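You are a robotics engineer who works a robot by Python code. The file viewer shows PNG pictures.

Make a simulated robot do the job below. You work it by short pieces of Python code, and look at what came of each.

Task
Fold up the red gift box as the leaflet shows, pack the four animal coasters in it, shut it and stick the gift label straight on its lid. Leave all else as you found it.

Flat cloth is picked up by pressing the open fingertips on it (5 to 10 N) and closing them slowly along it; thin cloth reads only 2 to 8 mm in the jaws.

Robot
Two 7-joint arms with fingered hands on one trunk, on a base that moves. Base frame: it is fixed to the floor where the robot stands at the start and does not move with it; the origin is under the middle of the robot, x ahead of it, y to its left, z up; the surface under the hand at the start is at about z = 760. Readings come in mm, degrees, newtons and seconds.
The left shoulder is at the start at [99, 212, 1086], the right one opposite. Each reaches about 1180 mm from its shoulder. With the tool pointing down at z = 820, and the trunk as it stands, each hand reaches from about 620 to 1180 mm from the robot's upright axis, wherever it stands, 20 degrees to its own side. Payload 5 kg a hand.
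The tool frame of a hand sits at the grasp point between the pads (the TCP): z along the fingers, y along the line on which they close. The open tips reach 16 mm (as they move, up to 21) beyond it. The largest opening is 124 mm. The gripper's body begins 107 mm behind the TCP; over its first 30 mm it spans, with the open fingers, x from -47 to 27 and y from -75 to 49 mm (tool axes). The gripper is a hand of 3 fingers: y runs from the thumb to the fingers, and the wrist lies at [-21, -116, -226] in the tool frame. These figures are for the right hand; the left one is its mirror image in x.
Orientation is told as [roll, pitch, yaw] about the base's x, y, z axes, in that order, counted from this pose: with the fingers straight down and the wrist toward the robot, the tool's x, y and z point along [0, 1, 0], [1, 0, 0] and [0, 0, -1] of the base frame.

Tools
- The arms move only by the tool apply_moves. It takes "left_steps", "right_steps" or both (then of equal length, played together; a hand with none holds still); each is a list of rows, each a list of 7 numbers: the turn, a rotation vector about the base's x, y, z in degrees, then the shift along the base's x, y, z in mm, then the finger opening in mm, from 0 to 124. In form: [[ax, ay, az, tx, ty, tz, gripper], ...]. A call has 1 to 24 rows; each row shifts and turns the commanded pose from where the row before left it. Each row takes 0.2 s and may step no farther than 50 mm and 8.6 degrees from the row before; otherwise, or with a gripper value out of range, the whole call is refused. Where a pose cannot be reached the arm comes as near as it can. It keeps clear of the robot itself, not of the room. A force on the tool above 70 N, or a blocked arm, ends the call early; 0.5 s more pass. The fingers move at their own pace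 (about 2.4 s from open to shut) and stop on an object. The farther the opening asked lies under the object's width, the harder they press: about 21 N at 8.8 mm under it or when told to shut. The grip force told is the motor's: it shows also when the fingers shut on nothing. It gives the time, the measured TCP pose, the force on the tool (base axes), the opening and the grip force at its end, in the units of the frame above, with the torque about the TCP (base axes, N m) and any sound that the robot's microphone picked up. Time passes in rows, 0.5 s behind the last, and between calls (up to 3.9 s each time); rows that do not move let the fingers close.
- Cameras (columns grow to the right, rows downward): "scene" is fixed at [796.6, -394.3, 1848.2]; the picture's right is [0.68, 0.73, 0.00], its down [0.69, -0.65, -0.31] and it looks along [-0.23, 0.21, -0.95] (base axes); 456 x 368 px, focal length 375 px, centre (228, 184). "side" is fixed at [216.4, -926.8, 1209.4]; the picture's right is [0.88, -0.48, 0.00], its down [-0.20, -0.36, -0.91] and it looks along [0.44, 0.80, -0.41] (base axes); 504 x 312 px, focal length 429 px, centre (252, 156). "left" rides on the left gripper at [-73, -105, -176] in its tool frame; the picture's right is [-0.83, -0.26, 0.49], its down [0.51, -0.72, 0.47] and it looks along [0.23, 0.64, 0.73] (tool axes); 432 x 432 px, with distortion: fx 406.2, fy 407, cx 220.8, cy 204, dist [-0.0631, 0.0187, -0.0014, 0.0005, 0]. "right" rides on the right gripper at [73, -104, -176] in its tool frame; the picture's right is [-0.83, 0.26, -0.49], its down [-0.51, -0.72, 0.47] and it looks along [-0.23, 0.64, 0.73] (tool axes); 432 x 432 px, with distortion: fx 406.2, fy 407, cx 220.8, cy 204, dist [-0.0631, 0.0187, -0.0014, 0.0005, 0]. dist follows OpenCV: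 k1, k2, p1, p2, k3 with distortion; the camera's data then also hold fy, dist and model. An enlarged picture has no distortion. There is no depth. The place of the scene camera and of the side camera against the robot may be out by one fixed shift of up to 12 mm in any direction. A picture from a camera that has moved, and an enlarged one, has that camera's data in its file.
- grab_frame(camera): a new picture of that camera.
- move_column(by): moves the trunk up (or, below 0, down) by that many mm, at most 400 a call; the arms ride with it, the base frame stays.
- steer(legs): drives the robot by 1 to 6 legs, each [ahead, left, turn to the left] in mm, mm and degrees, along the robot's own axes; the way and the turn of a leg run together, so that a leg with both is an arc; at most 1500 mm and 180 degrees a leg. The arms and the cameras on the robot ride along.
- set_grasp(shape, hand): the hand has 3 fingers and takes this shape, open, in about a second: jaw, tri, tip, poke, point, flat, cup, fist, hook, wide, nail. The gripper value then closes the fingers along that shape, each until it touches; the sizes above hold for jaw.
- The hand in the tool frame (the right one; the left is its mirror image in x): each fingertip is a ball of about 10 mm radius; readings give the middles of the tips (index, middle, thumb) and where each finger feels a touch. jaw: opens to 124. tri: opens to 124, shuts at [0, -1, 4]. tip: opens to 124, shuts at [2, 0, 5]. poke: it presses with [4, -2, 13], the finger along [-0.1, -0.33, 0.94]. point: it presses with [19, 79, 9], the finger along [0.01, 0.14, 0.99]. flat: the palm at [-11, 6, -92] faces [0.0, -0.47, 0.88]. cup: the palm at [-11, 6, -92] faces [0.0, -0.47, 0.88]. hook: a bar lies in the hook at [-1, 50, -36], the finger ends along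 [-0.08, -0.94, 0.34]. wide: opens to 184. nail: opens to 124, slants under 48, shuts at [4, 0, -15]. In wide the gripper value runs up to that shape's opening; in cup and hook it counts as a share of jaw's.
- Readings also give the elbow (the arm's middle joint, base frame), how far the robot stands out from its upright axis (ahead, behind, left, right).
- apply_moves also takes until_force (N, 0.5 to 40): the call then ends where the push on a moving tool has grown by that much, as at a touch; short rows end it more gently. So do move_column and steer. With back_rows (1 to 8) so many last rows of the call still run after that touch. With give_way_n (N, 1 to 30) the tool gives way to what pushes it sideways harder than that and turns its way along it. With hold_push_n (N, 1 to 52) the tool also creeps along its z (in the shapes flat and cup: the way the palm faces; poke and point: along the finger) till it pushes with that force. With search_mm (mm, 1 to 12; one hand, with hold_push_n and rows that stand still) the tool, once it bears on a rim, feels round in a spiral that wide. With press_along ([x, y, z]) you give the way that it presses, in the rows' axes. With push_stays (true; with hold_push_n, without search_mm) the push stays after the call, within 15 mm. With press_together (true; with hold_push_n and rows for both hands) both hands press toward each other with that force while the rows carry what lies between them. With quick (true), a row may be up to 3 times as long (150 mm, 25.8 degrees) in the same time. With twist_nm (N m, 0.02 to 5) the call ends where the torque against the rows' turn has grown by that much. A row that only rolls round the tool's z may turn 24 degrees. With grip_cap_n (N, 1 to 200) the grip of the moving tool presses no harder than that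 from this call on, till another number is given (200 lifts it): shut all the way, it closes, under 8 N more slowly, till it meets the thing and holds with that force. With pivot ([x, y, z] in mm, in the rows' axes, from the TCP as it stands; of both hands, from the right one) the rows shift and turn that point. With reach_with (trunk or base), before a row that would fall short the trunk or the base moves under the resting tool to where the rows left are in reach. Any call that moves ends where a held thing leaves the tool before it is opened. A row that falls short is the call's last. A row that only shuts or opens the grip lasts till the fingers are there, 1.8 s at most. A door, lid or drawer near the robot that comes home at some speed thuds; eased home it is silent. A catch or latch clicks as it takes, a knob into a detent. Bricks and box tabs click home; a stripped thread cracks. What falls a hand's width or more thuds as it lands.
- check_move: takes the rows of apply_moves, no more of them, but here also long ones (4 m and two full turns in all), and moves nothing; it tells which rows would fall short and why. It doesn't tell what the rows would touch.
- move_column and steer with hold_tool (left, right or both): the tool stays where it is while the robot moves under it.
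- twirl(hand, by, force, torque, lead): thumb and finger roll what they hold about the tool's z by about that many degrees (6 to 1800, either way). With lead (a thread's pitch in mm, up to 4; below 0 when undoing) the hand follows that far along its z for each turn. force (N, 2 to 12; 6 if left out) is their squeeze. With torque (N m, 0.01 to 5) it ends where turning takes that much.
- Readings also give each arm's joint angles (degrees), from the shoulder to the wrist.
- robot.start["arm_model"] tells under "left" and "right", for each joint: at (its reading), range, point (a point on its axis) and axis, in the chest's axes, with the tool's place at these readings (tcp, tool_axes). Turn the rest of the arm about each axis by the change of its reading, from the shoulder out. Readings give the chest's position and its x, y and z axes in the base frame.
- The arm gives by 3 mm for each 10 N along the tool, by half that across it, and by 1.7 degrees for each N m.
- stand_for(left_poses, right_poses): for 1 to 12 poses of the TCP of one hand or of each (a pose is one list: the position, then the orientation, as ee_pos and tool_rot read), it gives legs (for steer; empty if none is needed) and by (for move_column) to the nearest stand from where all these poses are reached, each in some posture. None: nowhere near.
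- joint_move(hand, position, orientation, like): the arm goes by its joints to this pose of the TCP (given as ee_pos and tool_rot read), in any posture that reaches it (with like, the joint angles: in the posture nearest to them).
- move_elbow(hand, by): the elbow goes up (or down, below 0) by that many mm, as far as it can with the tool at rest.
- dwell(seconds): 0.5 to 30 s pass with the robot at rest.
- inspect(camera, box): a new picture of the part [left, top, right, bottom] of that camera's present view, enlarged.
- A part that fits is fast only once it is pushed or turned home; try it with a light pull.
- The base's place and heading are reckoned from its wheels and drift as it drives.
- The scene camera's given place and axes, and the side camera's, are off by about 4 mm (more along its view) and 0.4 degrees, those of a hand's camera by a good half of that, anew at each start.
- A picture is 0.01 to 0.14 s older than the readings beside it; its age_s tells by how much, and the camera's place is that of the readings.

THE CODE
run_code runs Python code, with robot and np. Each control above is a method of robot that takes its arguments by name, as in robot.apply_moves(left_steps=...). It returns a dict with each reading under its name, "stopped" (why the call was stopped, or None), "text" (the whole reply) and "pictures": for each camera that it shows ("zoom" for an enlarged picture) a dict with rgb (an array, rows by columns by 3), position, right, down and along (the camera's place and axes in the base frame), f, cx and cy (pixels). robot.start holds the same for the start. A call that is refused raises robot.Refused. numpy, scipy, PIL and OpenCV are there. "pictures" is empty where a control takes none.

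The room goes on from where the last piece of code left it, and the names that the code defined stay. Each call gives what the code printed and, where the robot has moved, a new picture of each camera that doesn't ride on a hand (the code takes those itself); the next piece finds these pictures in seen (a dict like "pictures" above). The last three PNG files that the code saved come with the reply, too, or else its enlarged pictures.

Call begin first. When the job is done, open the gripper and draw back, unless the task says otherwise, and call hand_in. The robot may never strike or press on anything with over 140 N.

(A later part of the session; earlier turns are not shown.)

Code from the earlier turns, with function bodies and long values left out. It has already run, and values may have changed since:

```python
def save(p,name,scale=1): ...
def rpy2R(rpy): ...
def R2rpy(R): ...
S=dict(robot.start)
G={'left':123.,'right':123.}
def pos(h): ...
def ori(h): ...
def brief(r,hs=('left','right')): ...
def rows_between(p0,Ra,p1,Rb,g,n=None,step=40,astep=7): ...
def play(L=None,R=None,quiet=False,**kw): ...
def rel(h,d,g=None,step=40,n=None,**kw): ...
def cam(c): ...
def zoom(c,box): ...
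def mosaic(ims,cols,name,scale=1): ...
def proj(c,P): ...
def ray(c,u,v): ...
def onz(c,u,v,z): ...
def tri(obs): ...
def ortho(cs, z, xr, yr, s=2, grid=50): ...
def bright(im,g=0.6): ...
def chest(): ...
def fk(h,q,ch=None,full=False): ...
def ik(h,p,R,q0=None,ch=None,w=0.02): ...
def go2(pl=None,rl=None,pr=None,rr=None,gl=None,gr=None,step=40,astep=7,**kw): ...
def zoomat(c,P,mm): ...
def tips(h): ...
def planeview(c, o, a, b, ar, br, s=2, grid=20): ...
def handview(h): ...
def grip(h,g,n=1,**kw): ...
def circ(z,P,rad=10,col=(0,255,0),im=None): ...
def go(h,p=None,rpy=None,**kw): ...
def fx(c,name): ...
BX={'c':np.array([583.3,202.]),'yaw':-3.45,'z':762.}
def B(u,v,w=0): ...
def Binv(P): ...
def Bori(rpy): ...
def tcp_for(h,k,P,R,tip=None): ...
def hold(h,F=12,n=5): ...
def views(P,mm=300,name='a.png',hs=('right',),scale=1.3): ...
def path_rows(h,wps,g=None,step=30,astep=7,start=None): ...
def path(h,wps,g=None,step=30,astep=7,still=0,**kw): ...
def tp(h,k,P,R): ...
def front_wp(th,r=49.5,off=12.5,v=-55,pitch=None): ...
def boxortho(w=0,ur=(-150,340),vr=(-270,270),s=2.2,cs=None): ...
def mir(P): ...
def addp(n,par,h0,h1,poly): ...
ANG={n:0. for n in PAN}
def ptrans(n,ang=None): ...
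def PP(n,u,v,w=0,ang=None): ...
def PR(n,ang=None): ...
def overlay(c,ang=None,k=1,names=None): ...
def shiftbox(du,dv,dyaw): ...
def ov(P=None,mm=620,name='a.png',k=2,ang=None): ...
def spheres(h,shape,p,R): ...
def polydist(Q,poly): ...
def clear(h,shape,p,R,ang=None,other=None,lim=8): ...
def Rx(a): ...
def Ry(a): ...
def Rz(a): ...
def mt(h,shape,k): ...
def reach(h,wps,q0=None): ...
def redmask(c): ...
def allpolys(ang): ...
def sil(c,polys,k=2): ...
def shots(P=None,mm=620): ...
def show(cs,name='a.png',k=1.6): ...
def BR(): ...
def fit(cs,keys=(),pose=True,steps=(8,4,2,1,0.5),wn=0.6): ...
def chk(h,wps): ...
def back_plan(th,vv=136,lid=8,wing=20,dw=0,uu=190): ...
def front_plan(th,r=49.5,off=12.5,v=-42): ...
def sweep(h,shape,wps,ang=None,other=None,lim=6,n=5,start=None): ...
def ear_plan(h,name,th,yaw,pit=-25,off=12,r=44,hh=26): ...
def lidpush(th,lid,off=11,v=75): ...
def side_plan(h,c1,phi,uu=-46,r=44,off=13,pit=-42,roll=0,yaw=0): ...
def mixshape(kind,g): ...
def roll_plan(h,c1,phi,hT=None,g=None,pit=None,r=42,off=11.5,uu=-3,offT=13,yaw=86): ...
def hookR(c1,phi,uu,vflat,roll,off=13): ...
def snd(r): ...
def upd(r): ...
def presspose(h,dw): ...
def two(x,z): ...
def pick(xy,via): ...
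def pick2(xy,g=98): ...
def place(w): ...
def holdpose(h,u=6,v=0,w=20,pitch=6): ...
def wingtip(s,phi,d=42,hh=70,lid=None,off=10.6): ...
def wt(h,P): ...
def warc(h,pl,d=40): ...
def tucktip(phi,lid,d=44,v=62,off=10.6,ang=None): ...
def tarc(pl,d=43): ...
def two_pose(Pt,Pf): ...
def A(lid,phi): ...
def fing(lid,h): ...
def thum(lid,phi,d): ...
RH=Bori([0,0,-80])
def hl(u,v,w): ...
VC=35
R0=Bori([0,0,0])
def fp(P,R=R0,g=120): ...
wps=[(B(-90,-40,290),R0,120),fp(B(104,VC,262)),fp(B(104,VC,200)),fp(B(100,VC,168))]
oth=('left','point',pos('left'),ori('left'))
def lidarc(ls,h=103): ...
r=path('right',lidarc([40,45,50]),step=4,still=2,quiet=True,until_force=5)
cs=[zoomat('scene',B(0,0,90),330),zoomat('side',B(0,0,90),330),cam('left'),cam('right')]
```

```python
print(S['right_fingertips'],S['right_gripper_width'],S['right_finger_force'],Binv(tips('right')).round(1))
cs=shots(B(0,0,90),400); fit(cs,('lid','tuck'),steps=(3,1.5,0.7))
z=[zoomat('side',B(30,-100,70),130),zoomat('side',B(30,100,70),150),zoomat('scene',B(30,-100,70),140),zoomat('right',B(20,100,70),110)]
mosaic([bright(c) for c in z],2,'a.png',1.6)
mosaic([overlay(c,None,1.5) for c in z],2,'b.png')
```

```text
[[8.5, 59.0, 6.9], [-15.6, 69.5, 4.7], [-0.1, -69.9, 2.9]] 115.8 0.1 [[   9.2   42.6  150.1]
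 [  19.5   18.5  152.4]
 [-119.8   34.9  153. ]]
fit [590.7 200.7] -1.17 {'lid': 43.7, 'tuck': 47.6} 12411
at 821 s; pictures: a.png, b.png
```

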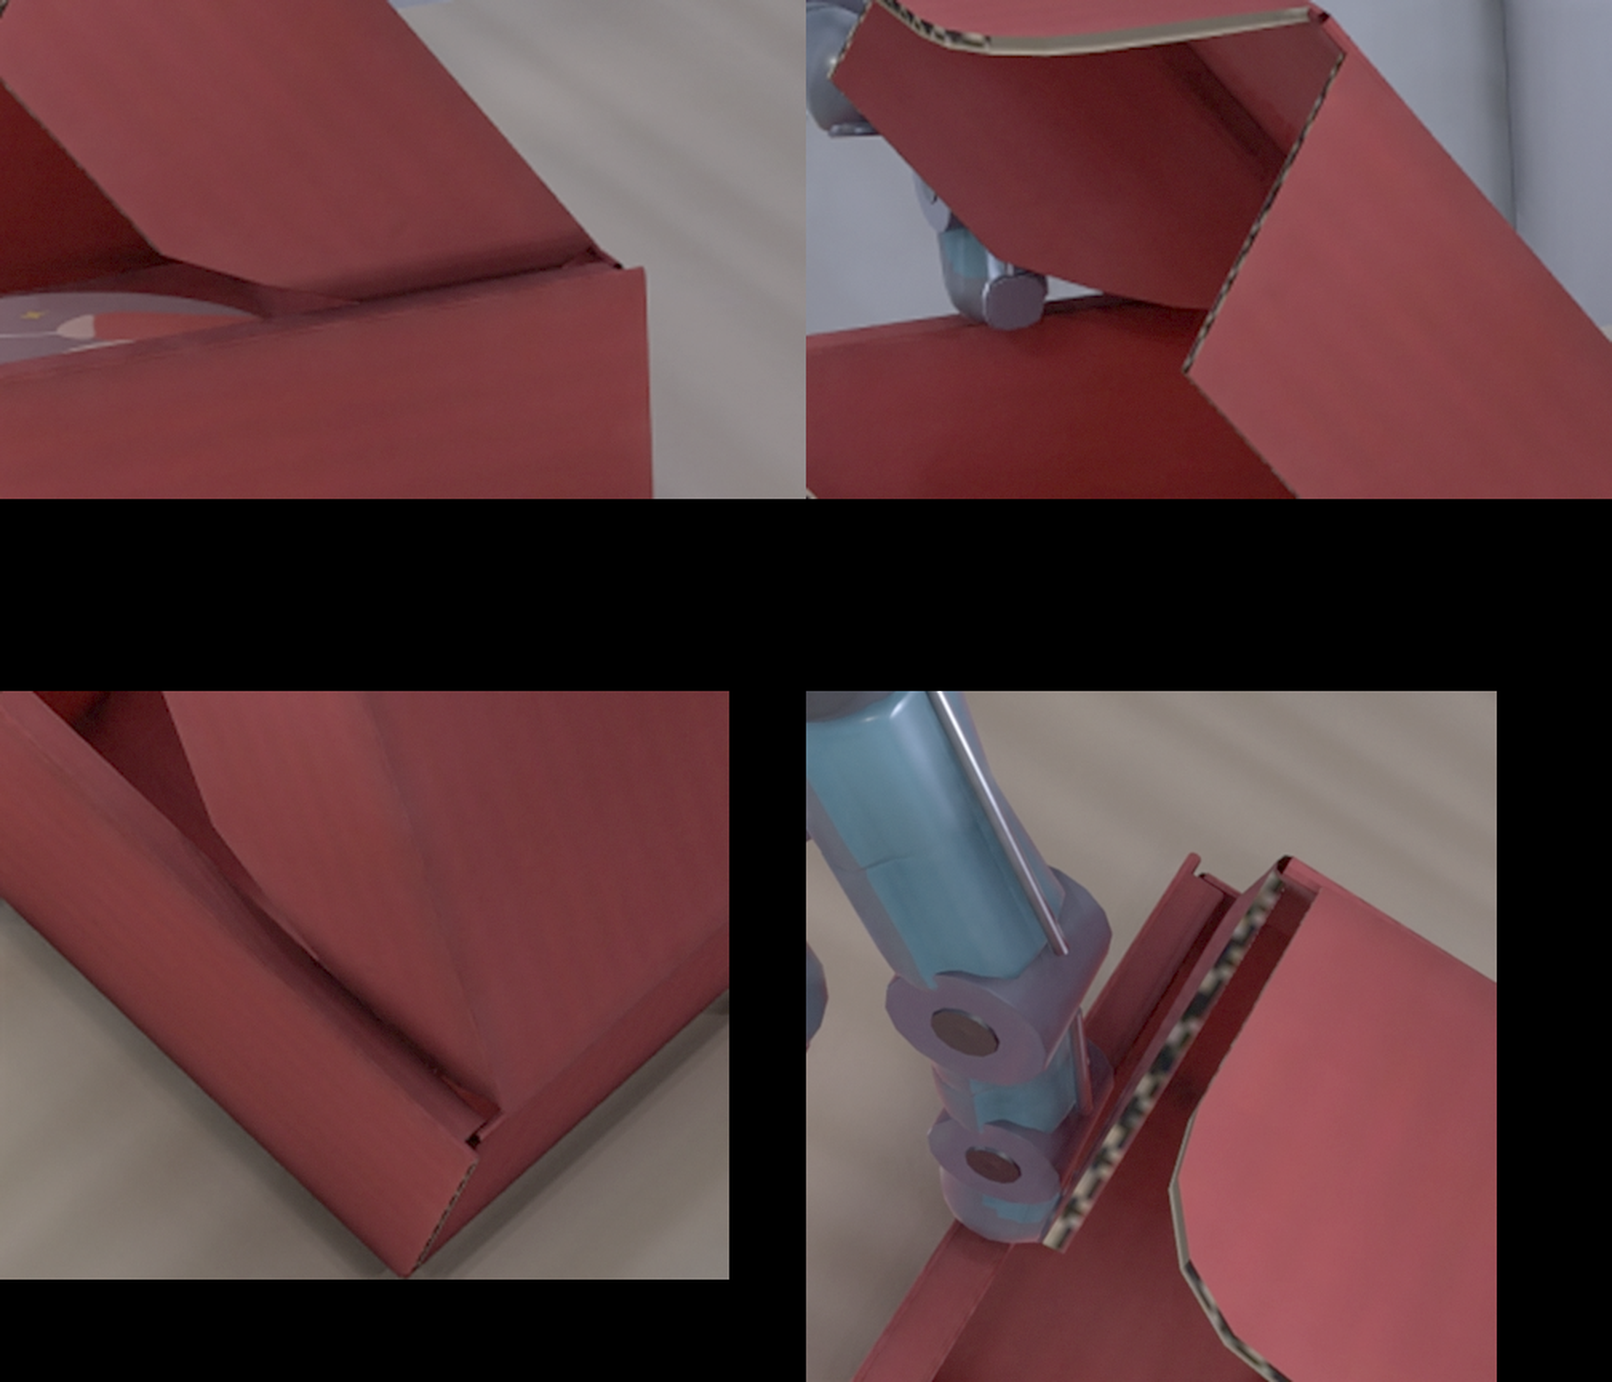

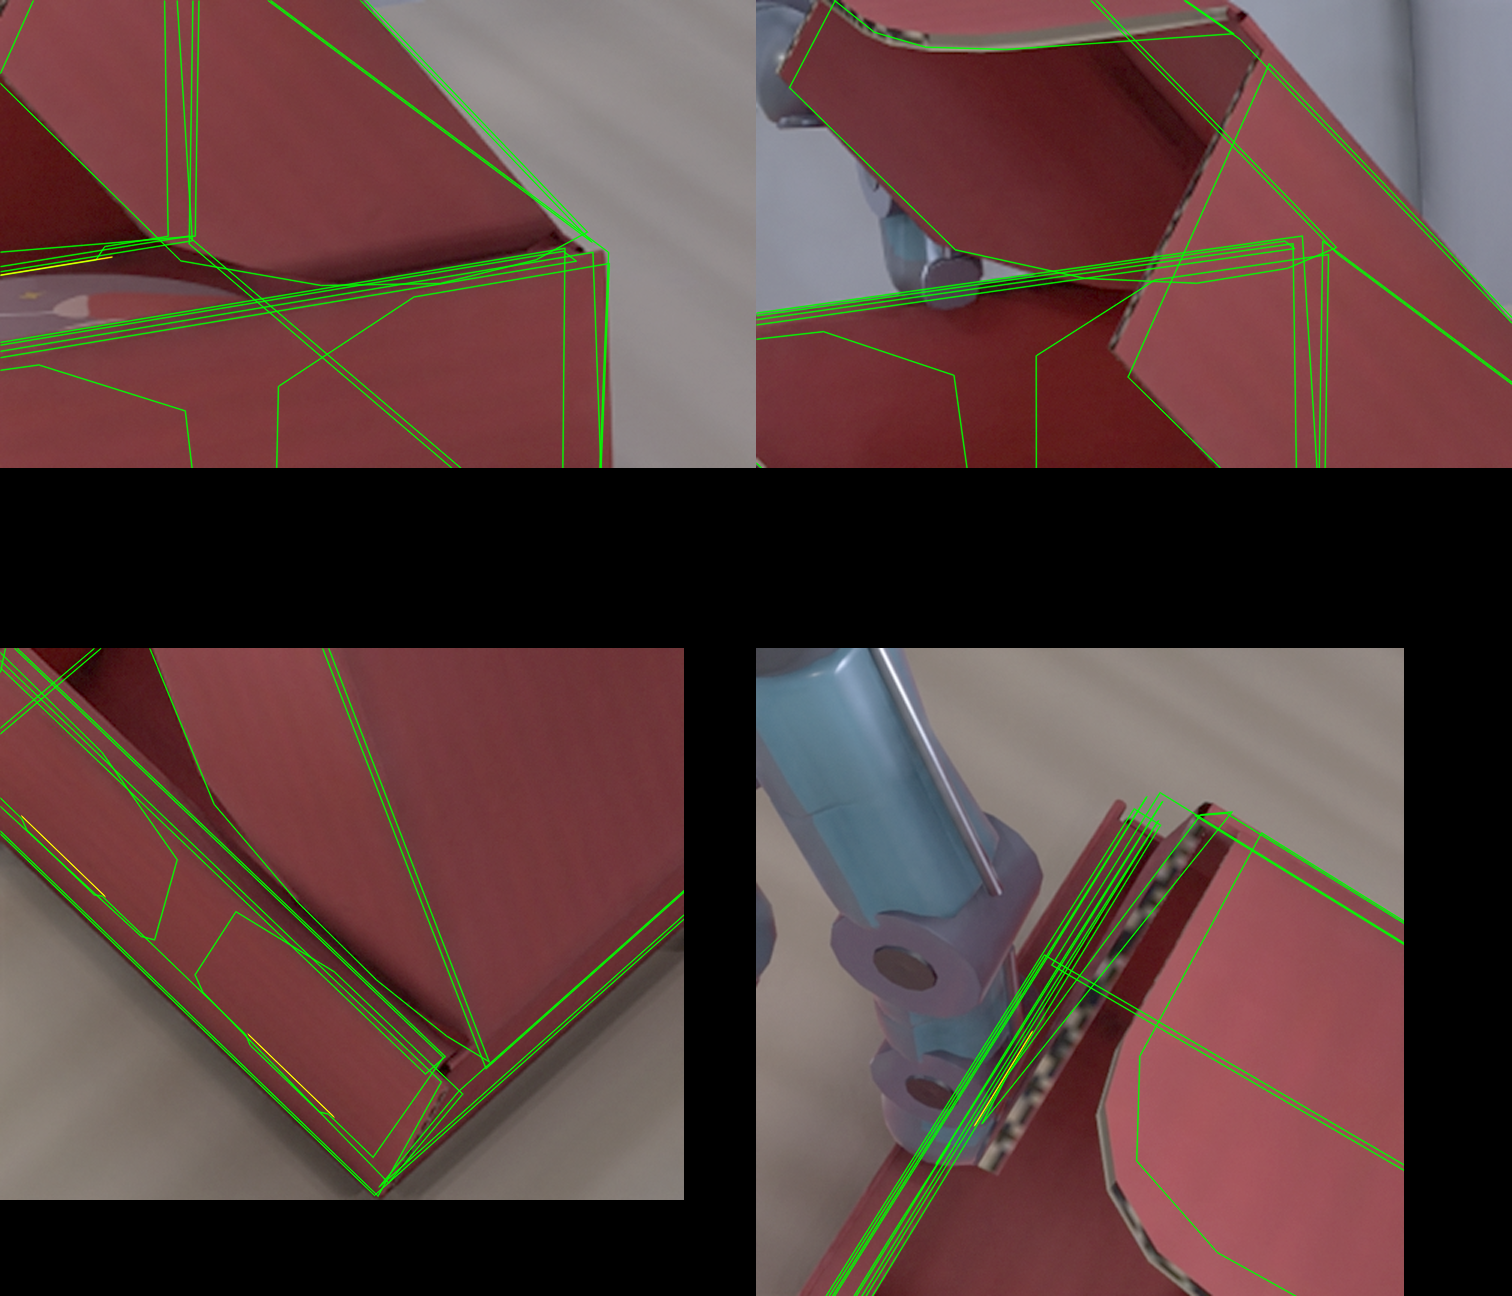

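```python
r=path('right',lidarc([34,26,18,12]),step=8,still=2,quiet=True);print(S['right_mean force'],S['right_fingertips'],r['stopped'])
rel('left',[0,1,22],n=3,quiet=True);print(Binv(tips('left')[0]).round(1))
ANG['lid']=14;ANG['tuck']=57;ANG['back']=87
cs=shots(B(0,0,100),460); fit(cs,('lid','tuck'),steps=(2,1,0.5))
z=cs+[zoomat('left',B(-30,100,64),200),zoomat('right',B(-20,100,64),200)]
mosaic([overlay(c,None,1.5) for c in z],2,'a.png')
```

```text
[0.52, -0.17, 0.57] [[8.7, 68.7, 4.2], [-15.6, 69.5, 4.7], [-0.1, -69.9, 2.9]] None
[ -9.2 120.6  71.4]
fit [591.3 207.8] -0.85 {'lid': 24.4, 'tuck': 49.3} 11769
Traceback (most recent call last):
  File "code134", line 5, in <module>
    z=cs+[zoomat('left',B(-30,100,64),200),zoomat('right',B(-20,100,64),200)]
      ~~^~~~~~~~~~~~~~~~~~~~~~~~~~~~~~~~~~~~~~~~~~~~~~~~~~~~~~~~~~~~~~~~~~~~~
TypeError: can only concatenate tuple (not "list") to tuple
at 824 s; pictures: scene, side, 919_zoom.png, 921_zoom.png, 923_zoom.png
```

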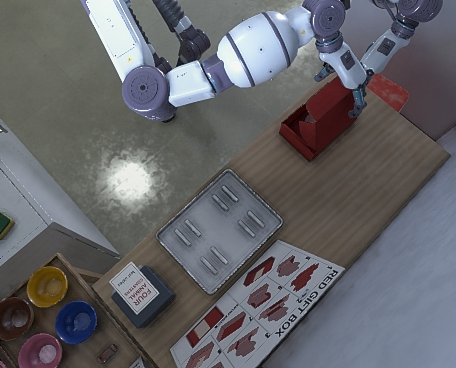

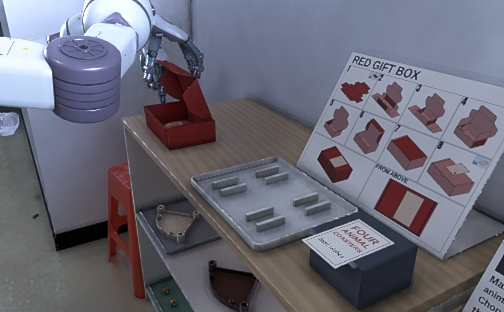

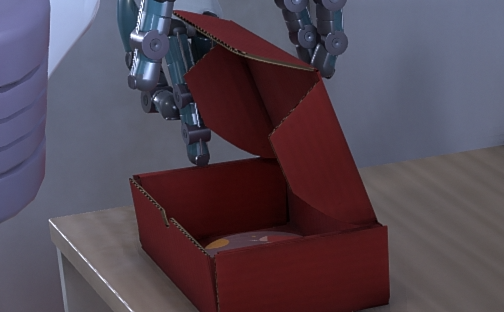

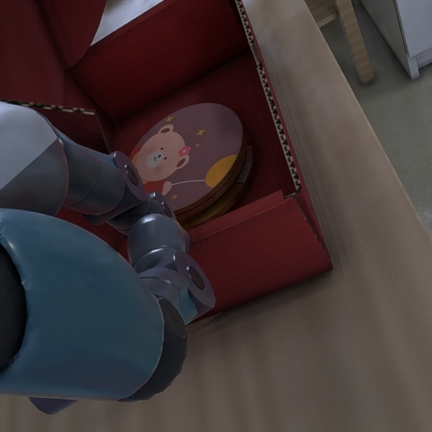

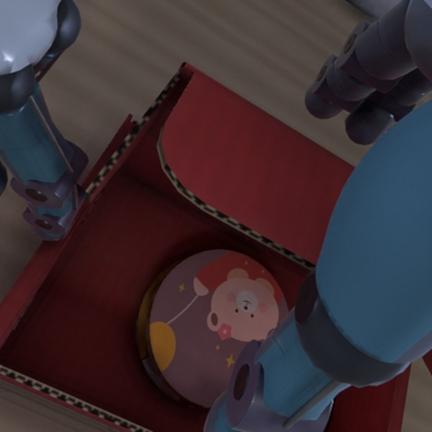

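```python
rel('left',[0,0,14],quiet=True)
BX['c']=np.array([590.5,203]);BX['yaw']=-1.0;ANG['lid']=22;ANG['tuck']=55
z=list(shots(B(0,0,100),400))+[zoomat('left',B(-30,100,64),200),zoomat('right',B(-20,100,64),200)]
mosaic([overlay(c,None,1.6) for c in z],2,'a.png')
```

```text
at 825 s; pictures: scene, side, a.png
```

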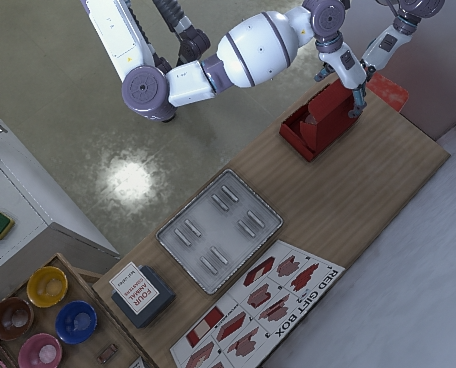

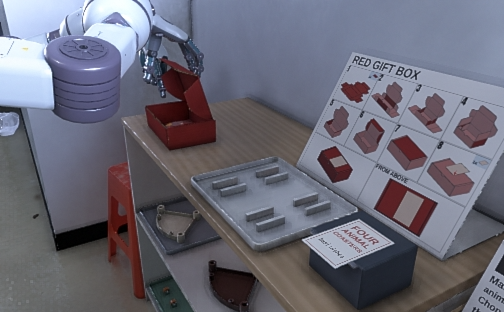

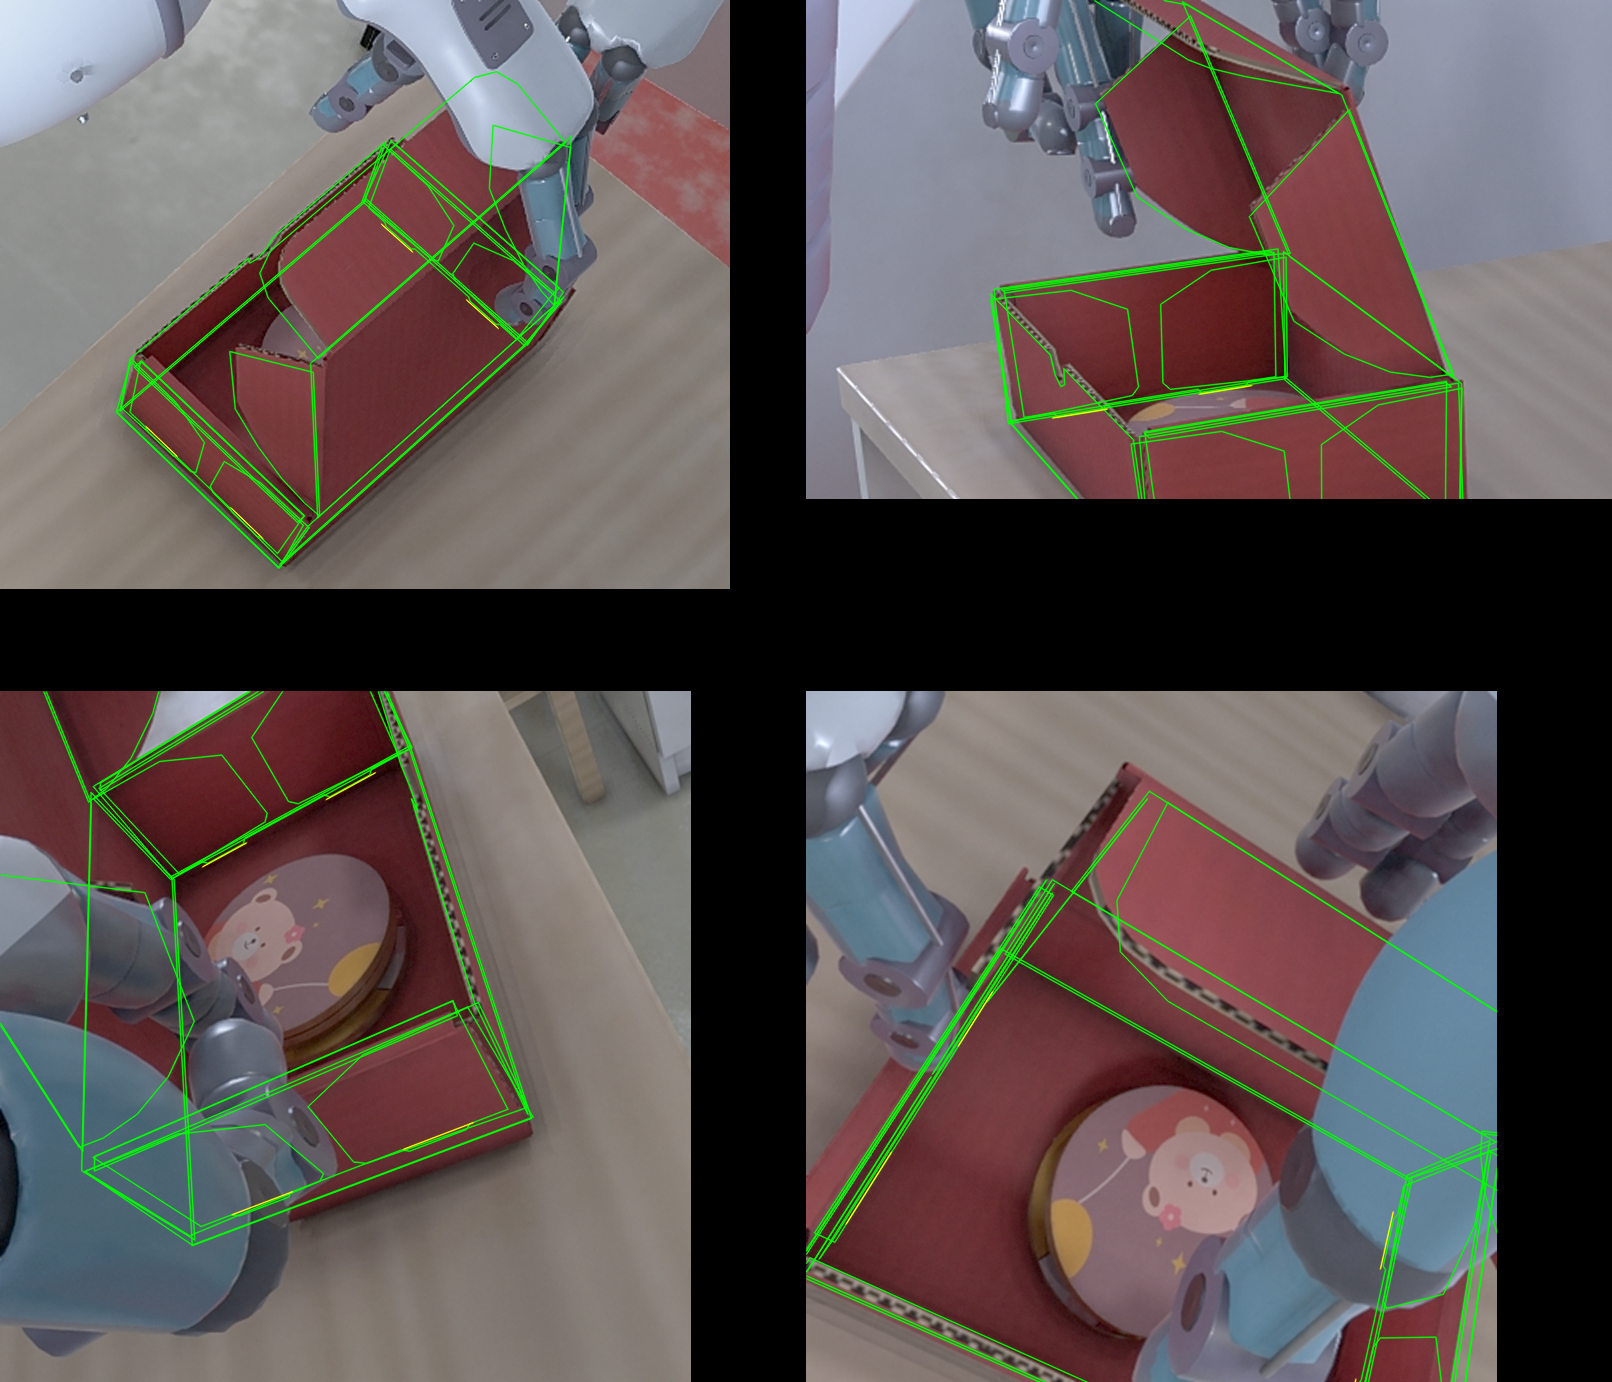

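```python
BX['c']=np.array([590.,209]);BX['yaw']=-0.9;ANG['lid']=19;ANG['tuck']=55;ANG['back']=88
path('left',[hl(-30,112,88),hl(-51,107,80)],quiet=True)
o1=overlay(zoomat('left',B(-30,100,64),200),None,1.5)
r=path('left',[hl(-51,107,70)],step=1.5,until_force=3,quiet=True);print(Binv(tips('left')[0]).round(1),r.get('left_touch'))
r=hold('left',16,5);print(Binv(tips('left')[0]).round(1),r.get('left_touch'))
ANG['back']=90;VC=45
R0=Bori([0,0,0])
def fp(P,R=None,g=120):
    R=Bori([0,0,0]) if R is None else R
    return (P-R@np.array([0,g/2+9,4.5]),R,g)
r=path('right',lidarc([10,18,26,32]),step=8,still=2,quiet=True);print(S['right_mean force'],r['stopped'])
r=path('right',lidarc([38,44,50]),step=4,quiet=True,until_force=4);print(S['right_force'],S['left_force'],r['stopped'],r.get('left_touch'),r.get('right_touch'),S['right_fingertips'])
ANG['lid']=50
z=[zoomat('side',B(0,0,90),300),zoomat('scene',B(0,0,90),300),zoomat('right',B(-20,70,70),200)]
mosaic([overlay(c,None,1.5) for c in z]+[o1],2,'a.png')
```

```text
[-50.5 108.5  70.2] [[-17.6, 77.3, 8.0], None, None]
t=829.5 stop=None
 left p=[545.9, 396.6, 829.0] rot=[0.0, -2.0, -79.8] F=[-0.3, 2.0, 14.4] T=[-1.19, 0.05, -0.04] w=0.1 ff=0.0
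  +left_mean force: [0.17, 1.28, 9.98]
  +left_still pressing with: 16
  +left_touch: [[-18.9, 78.8, 6.4], None, None]
  +right_mean force: [0.02, 0.21, 0.12]
  +left joints allow a turn about the tool's z of: [130.0, -160.0]
[-50.4 105.6  69.7] [[-18.9, 78.8, 6.4], None, None]
[1.63, 0.09, 0.75] None
[0.9, 0.1, 1.7] [0.9, 0.5, 15.3] None [[-19.0, 78.3, 5.2], None, None] [[9.8, 65.2, 9.5], [-14.7, 64.1, 11.0], None] [[8.9, 71.2, 4.2], [-16.2, 70.6, 4.5], [-0.1, -69.9, 2.9]]
at 835 s; pictures: scene, side, a.png
```

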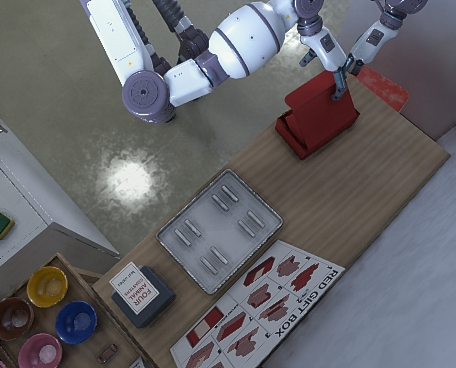

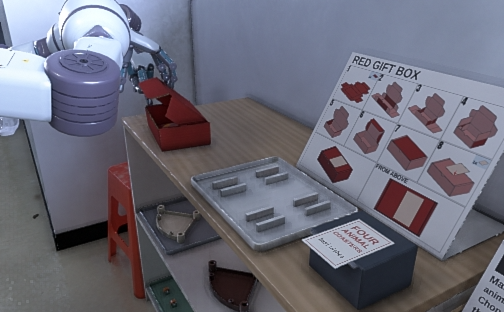

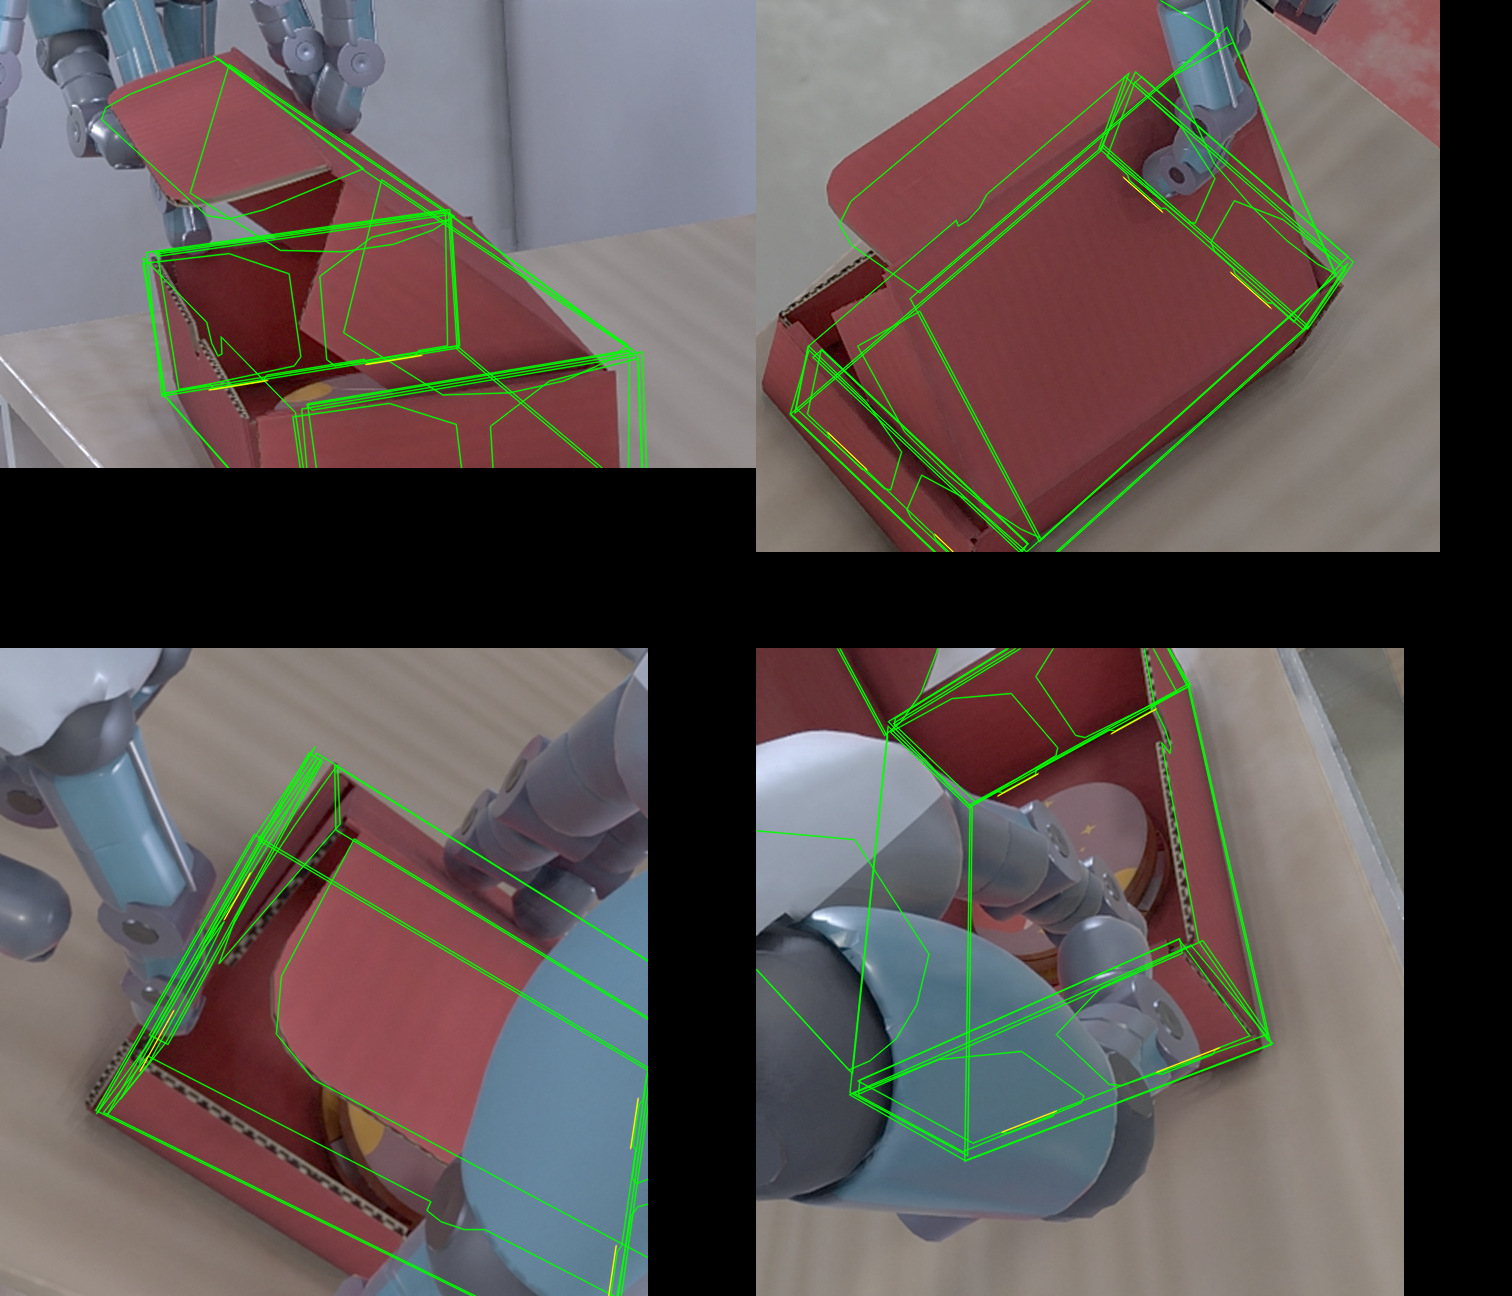

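```python
BX['c']=np.array([581.,203]);BX['yaw']=-5.5;ANG['lid']=46;ANG['wingL']=ANG['wingR']=88
cs=shots(B(0,0,80),420); fit(cs,('lid','tuck'),steps=(2,1,0.5))
z=list(cs)+[zoomat('left',B(-30,60,64),300),zoomat('right',B(-20,60,64),260)]
mosaic([overlay(c,None,1.6) for c in z],2,'a.png')
```

```text
fit [583.2 201.6] -6.81 {'lid': 48.5, 'tuck': 51.1} 10921
at 835 s; pictures: a.png
```

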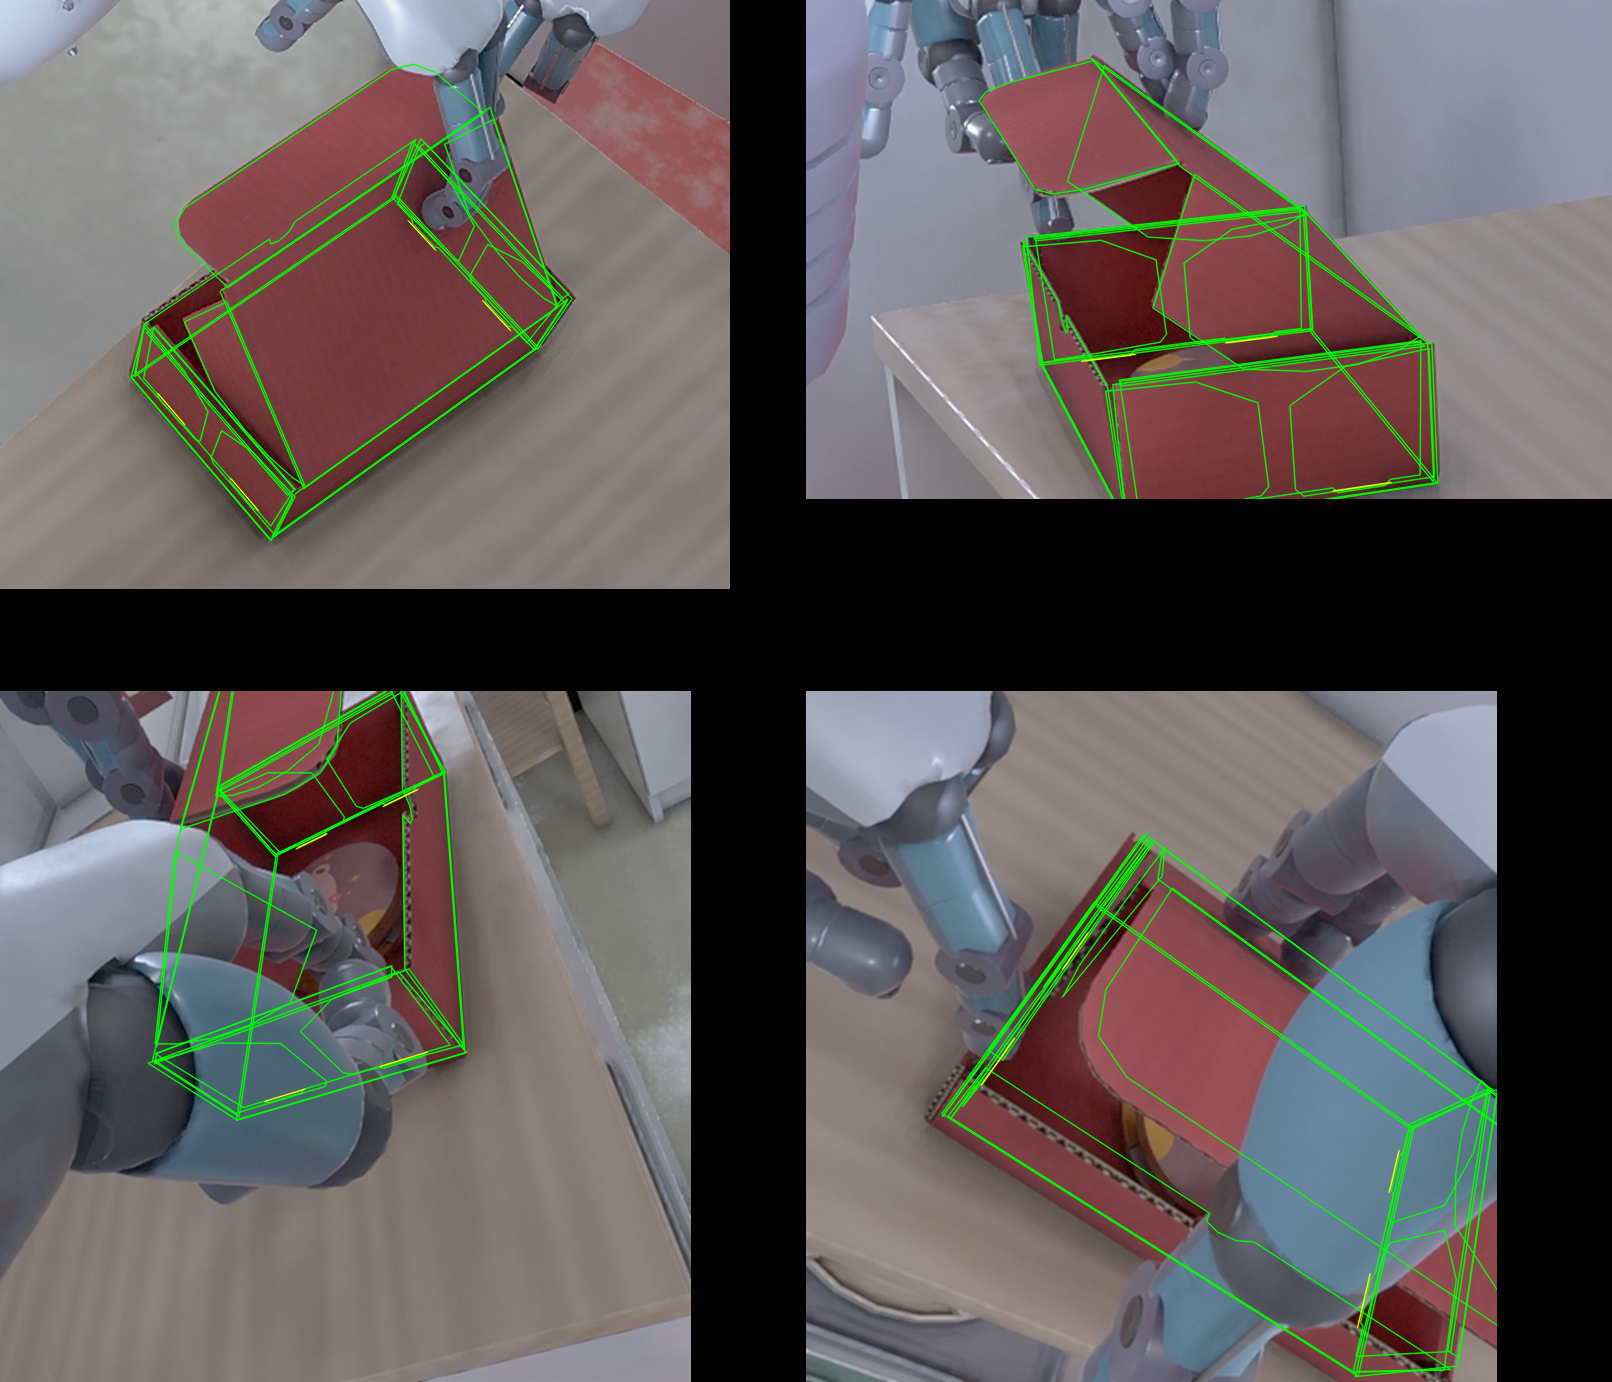

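```python
print(Binv(tips('left')[0]).round(1),Binv(tips('right')).round(1))
rel('left',[0,-6,18],n=2,quiet=True);print(Binv(tips('left')[0]).round(1))
rel('left',[0,14,14],n=1,quiet=True);print(Binv(tips('left')[0]).round(1))
RH=Bori([0,0,-70])
wps=[hl(-30,140,100),hl(100,135,90),hl(92,55,80),hl(86,50,50)]
oth=('right','jaw120',pos('right'),ori('right'))
sweep('left','point',wps,lim=10,other=oth); print(reach('left',wps)[0], clear('left','point',*hl(77.5,50,50),lim=14,other=oth))
cs=shots(B(0,0,80),420); fit(cs,('lid','tuck'),steps=(1,0.5)); show(cs,'a.png')
```

```text
[-56.1 109.5  69.8] [[  -2.8   62.2  136.6]
 [  -1.    37.1  136.3]
 [-142.4   39.9  137.7]]
[-56.4 111.2  72.5]
[-57.  120.4  90. ]
  seg 3 0.8 th2/lid:10
  seg 3 1.0 th2/lid:4 th2/wingL:6 th2/back:8 ix2/back:9 ix2/lid:9 th1/wingL:10 th1/lid:10 ix1/back:10 ix1/lid:10
['e0 m38 el[169, 725, 1014]', 'e0 m34 el[263, 608, 1030]', 'e0 m38 el[265, 597, 1014]', 'e0 m40 el[260, 598, 996]'] th2/lid:-1 ix2/back:0 ix2/lid:0 th2/wingL:1 ix1/lid:3 ix1/back:3 th1/wingL:5 th1/lid:5 th2/back:9 th2/inL:11 th2/topL:11 th2/outL:13 th1/topL:13 th1/outL:13 th1/inL:13
fit [582.1 201.7] -6.41 {'lid': 48.5, 'tuck': 50.6} 11272
at 836 s; pictures: scene, side, a.png
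```

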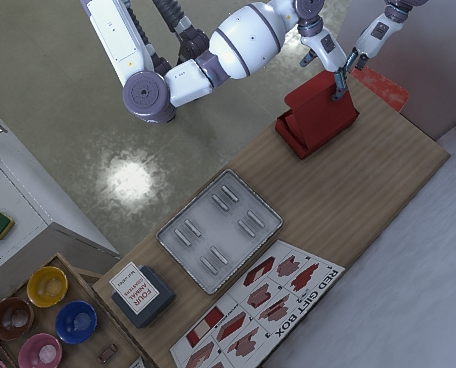

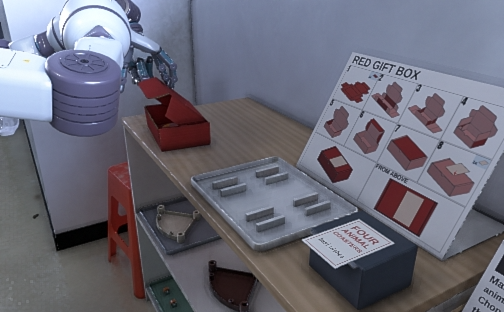

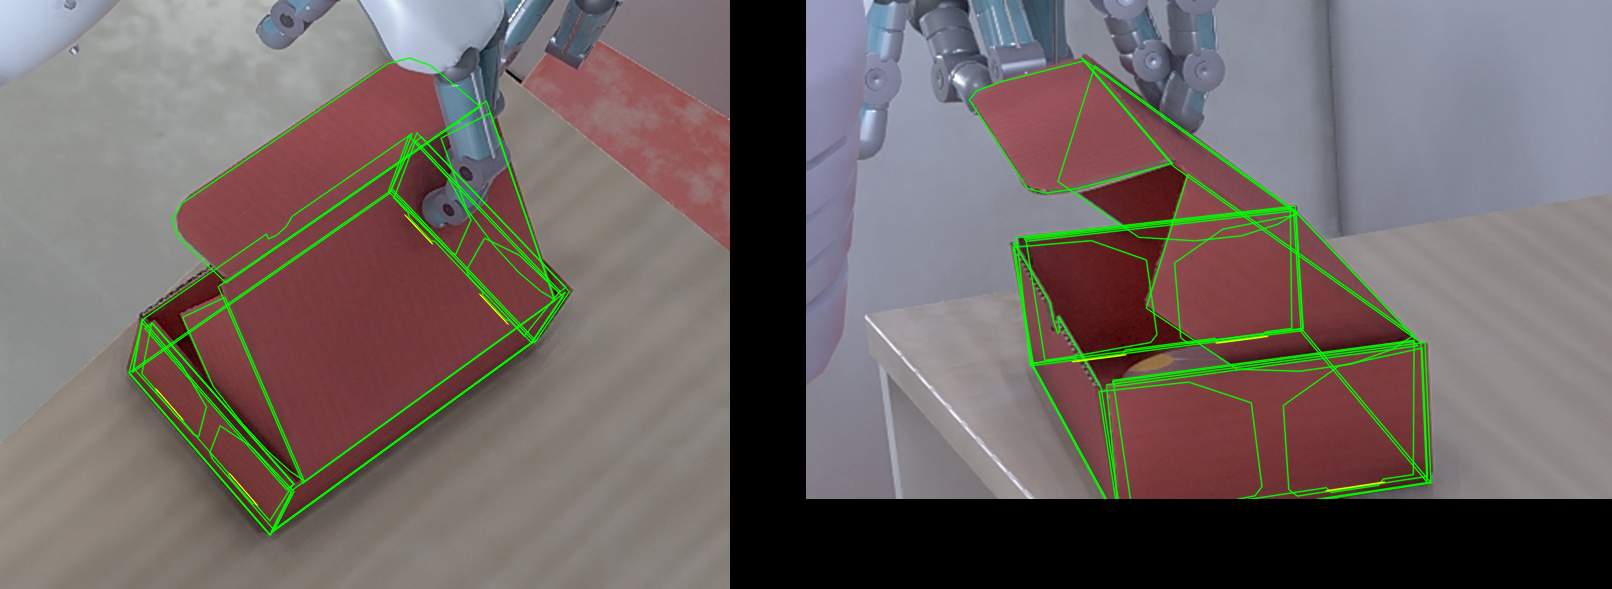

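```python
for tl,yw in ((0,-85),(10,-75),(15,-75),(10,-85)):
    RH=BR()@Ry(tl)@rpy2R([0,0,yw]);w_=hl(77.5,42,50)
    print(tl,yw,RH[:,2].round(2),clear('left','point',*w_,lim=14,other=oth),reach('left',[w_])[0])
RH=BR()@Ry(12)@rpy2R([0,0,-78])
wps=[hl(-20,150,105),hl(100,140,90),hl(95,46,80),hl(88,42,50)]
sweep('left','point',wps,lim=8,other=oth)
path('left',wps,quiet=True)
r=path('left',[hl(78.5,42,50)],step=2,quiet=True,still=3);print(Binv(tips('left')[0]).round(1),r.get('left_touch'),S['left_mean force'])
z=[zoomat('side',B(50,20,60),250),zoomat('scene',B(60,40,50),200)]
mosaic([overlay(c,None,1.6) for c in z],2,'a.png')
```

```text
0 -85 [ 0.  0. -1.] ix2/back:1 ix2/lid:1 ix1/back:4 ix1/lid:4 th2/lid:6 th2/back:8 th2/wingL:10 th1/lid:13 th1/wingL:13 ['e0 m32 el[286, 552, 1017]']
10 -75 [-0.17  0.02 -0.98] ix2/back:1 ix2/lid:2 ix1/lid:6 ix1/back:6 th2/lid:6 th2/back:10 th2/wingL:10 th1/wingL:12 th1/lid:12 ['e0 m30 el[289, 548, 1023]']
15 -75 [-0.26  0.03 -0.97] ix2/back:1 ix2/lid:3 ix1/lid:7 ix1/back:7 th2/lid:9 th2/back:11 th2/wingL:13 ['e0 m25 el[301, 517, 1034]']
10 -85 [-0.17  0.02 -0.98] ix2/back:1 ix2/lid:3 ix1/back:6 ix1/lid:6 th2/lid:10 th2/back:11 th2/wingL:14 ['e0 m22 el[311, 485, 1041]']
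!! off [15.3 97.3 41.1] None [118.0, 12.6, -49.2, 11.7, 85.8, -99.8, -81.0]
[75.6 40.6 47.6] None [0.19, 0.07, -0.16]
at 851 s; pictures: scene, side, a.png
```

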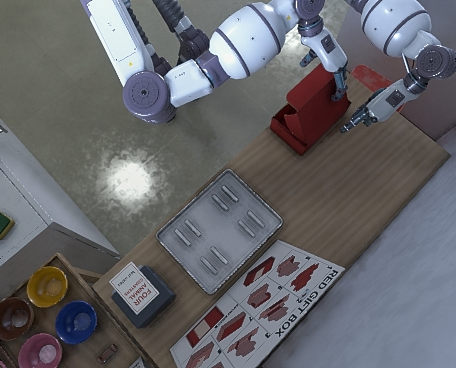

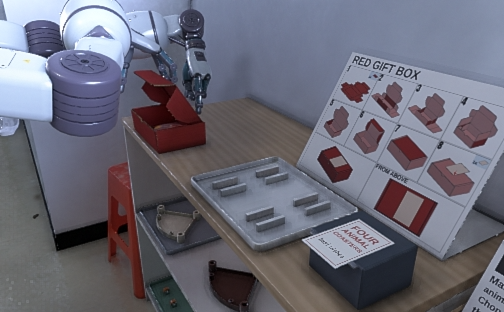

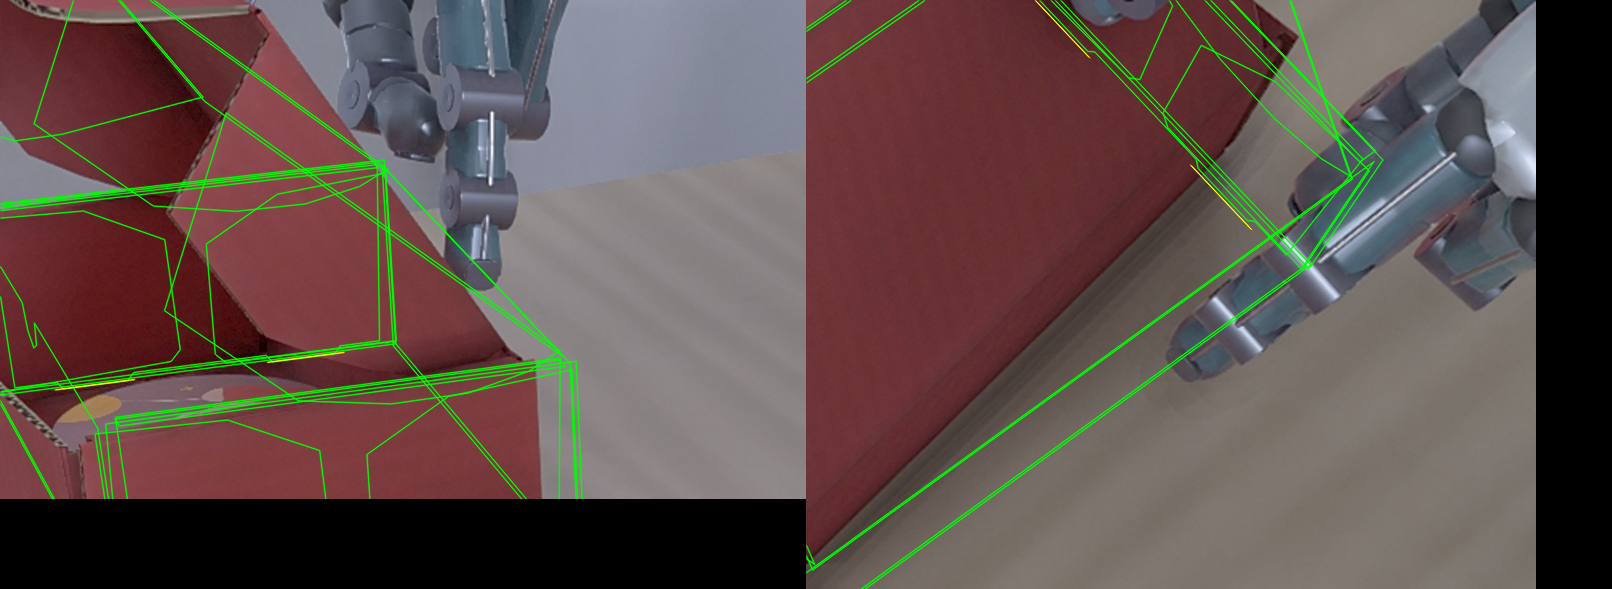

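```python
print(S['left_joint angles'],S['left_elbow'],pos('left'),S['chest position'],S['robot x, y, heading'])
BX['c']=np.array([558.,200]);BX['yaw']=2;ANG['lid']=38
cs=shots(B(0,0,80),460); fit(cs,('lid','tuck'),steps=(4,2,1,0.5)); 
print(Binv(tips('left')).round(1),Binv(tips('right')).round(1),S['right_force'])
z=list(cs)+[cam('left'),cam('right')]
mosaic([overlay(c,None,1.6) for c in z],2,'a.png')
```

```text
[106.0, 17.2, -48.6, 40.9, 87.2, -94.4, -62.7] [299.1, 502.7, 994.8] [674.  312.4 809.7] [-167.2, 173.6, 1131.1] [-249.5, 169.0, 0.2]
fit [556.5 201. ] 1.6 {'lid': 33.1, 'tuck': 50.7} 9583
[[106.1  29.7  47.6]
 [147.8 114.6 112.9]
 [106.4  69.1  81.9]] [[  30.5   62.1  135.2]
 [  30.2   38.3  134.7]
 [-108.7   61.   137.5]] [-0.1, 0.1, 0.6]
at 851 s; pictures: a.png
```

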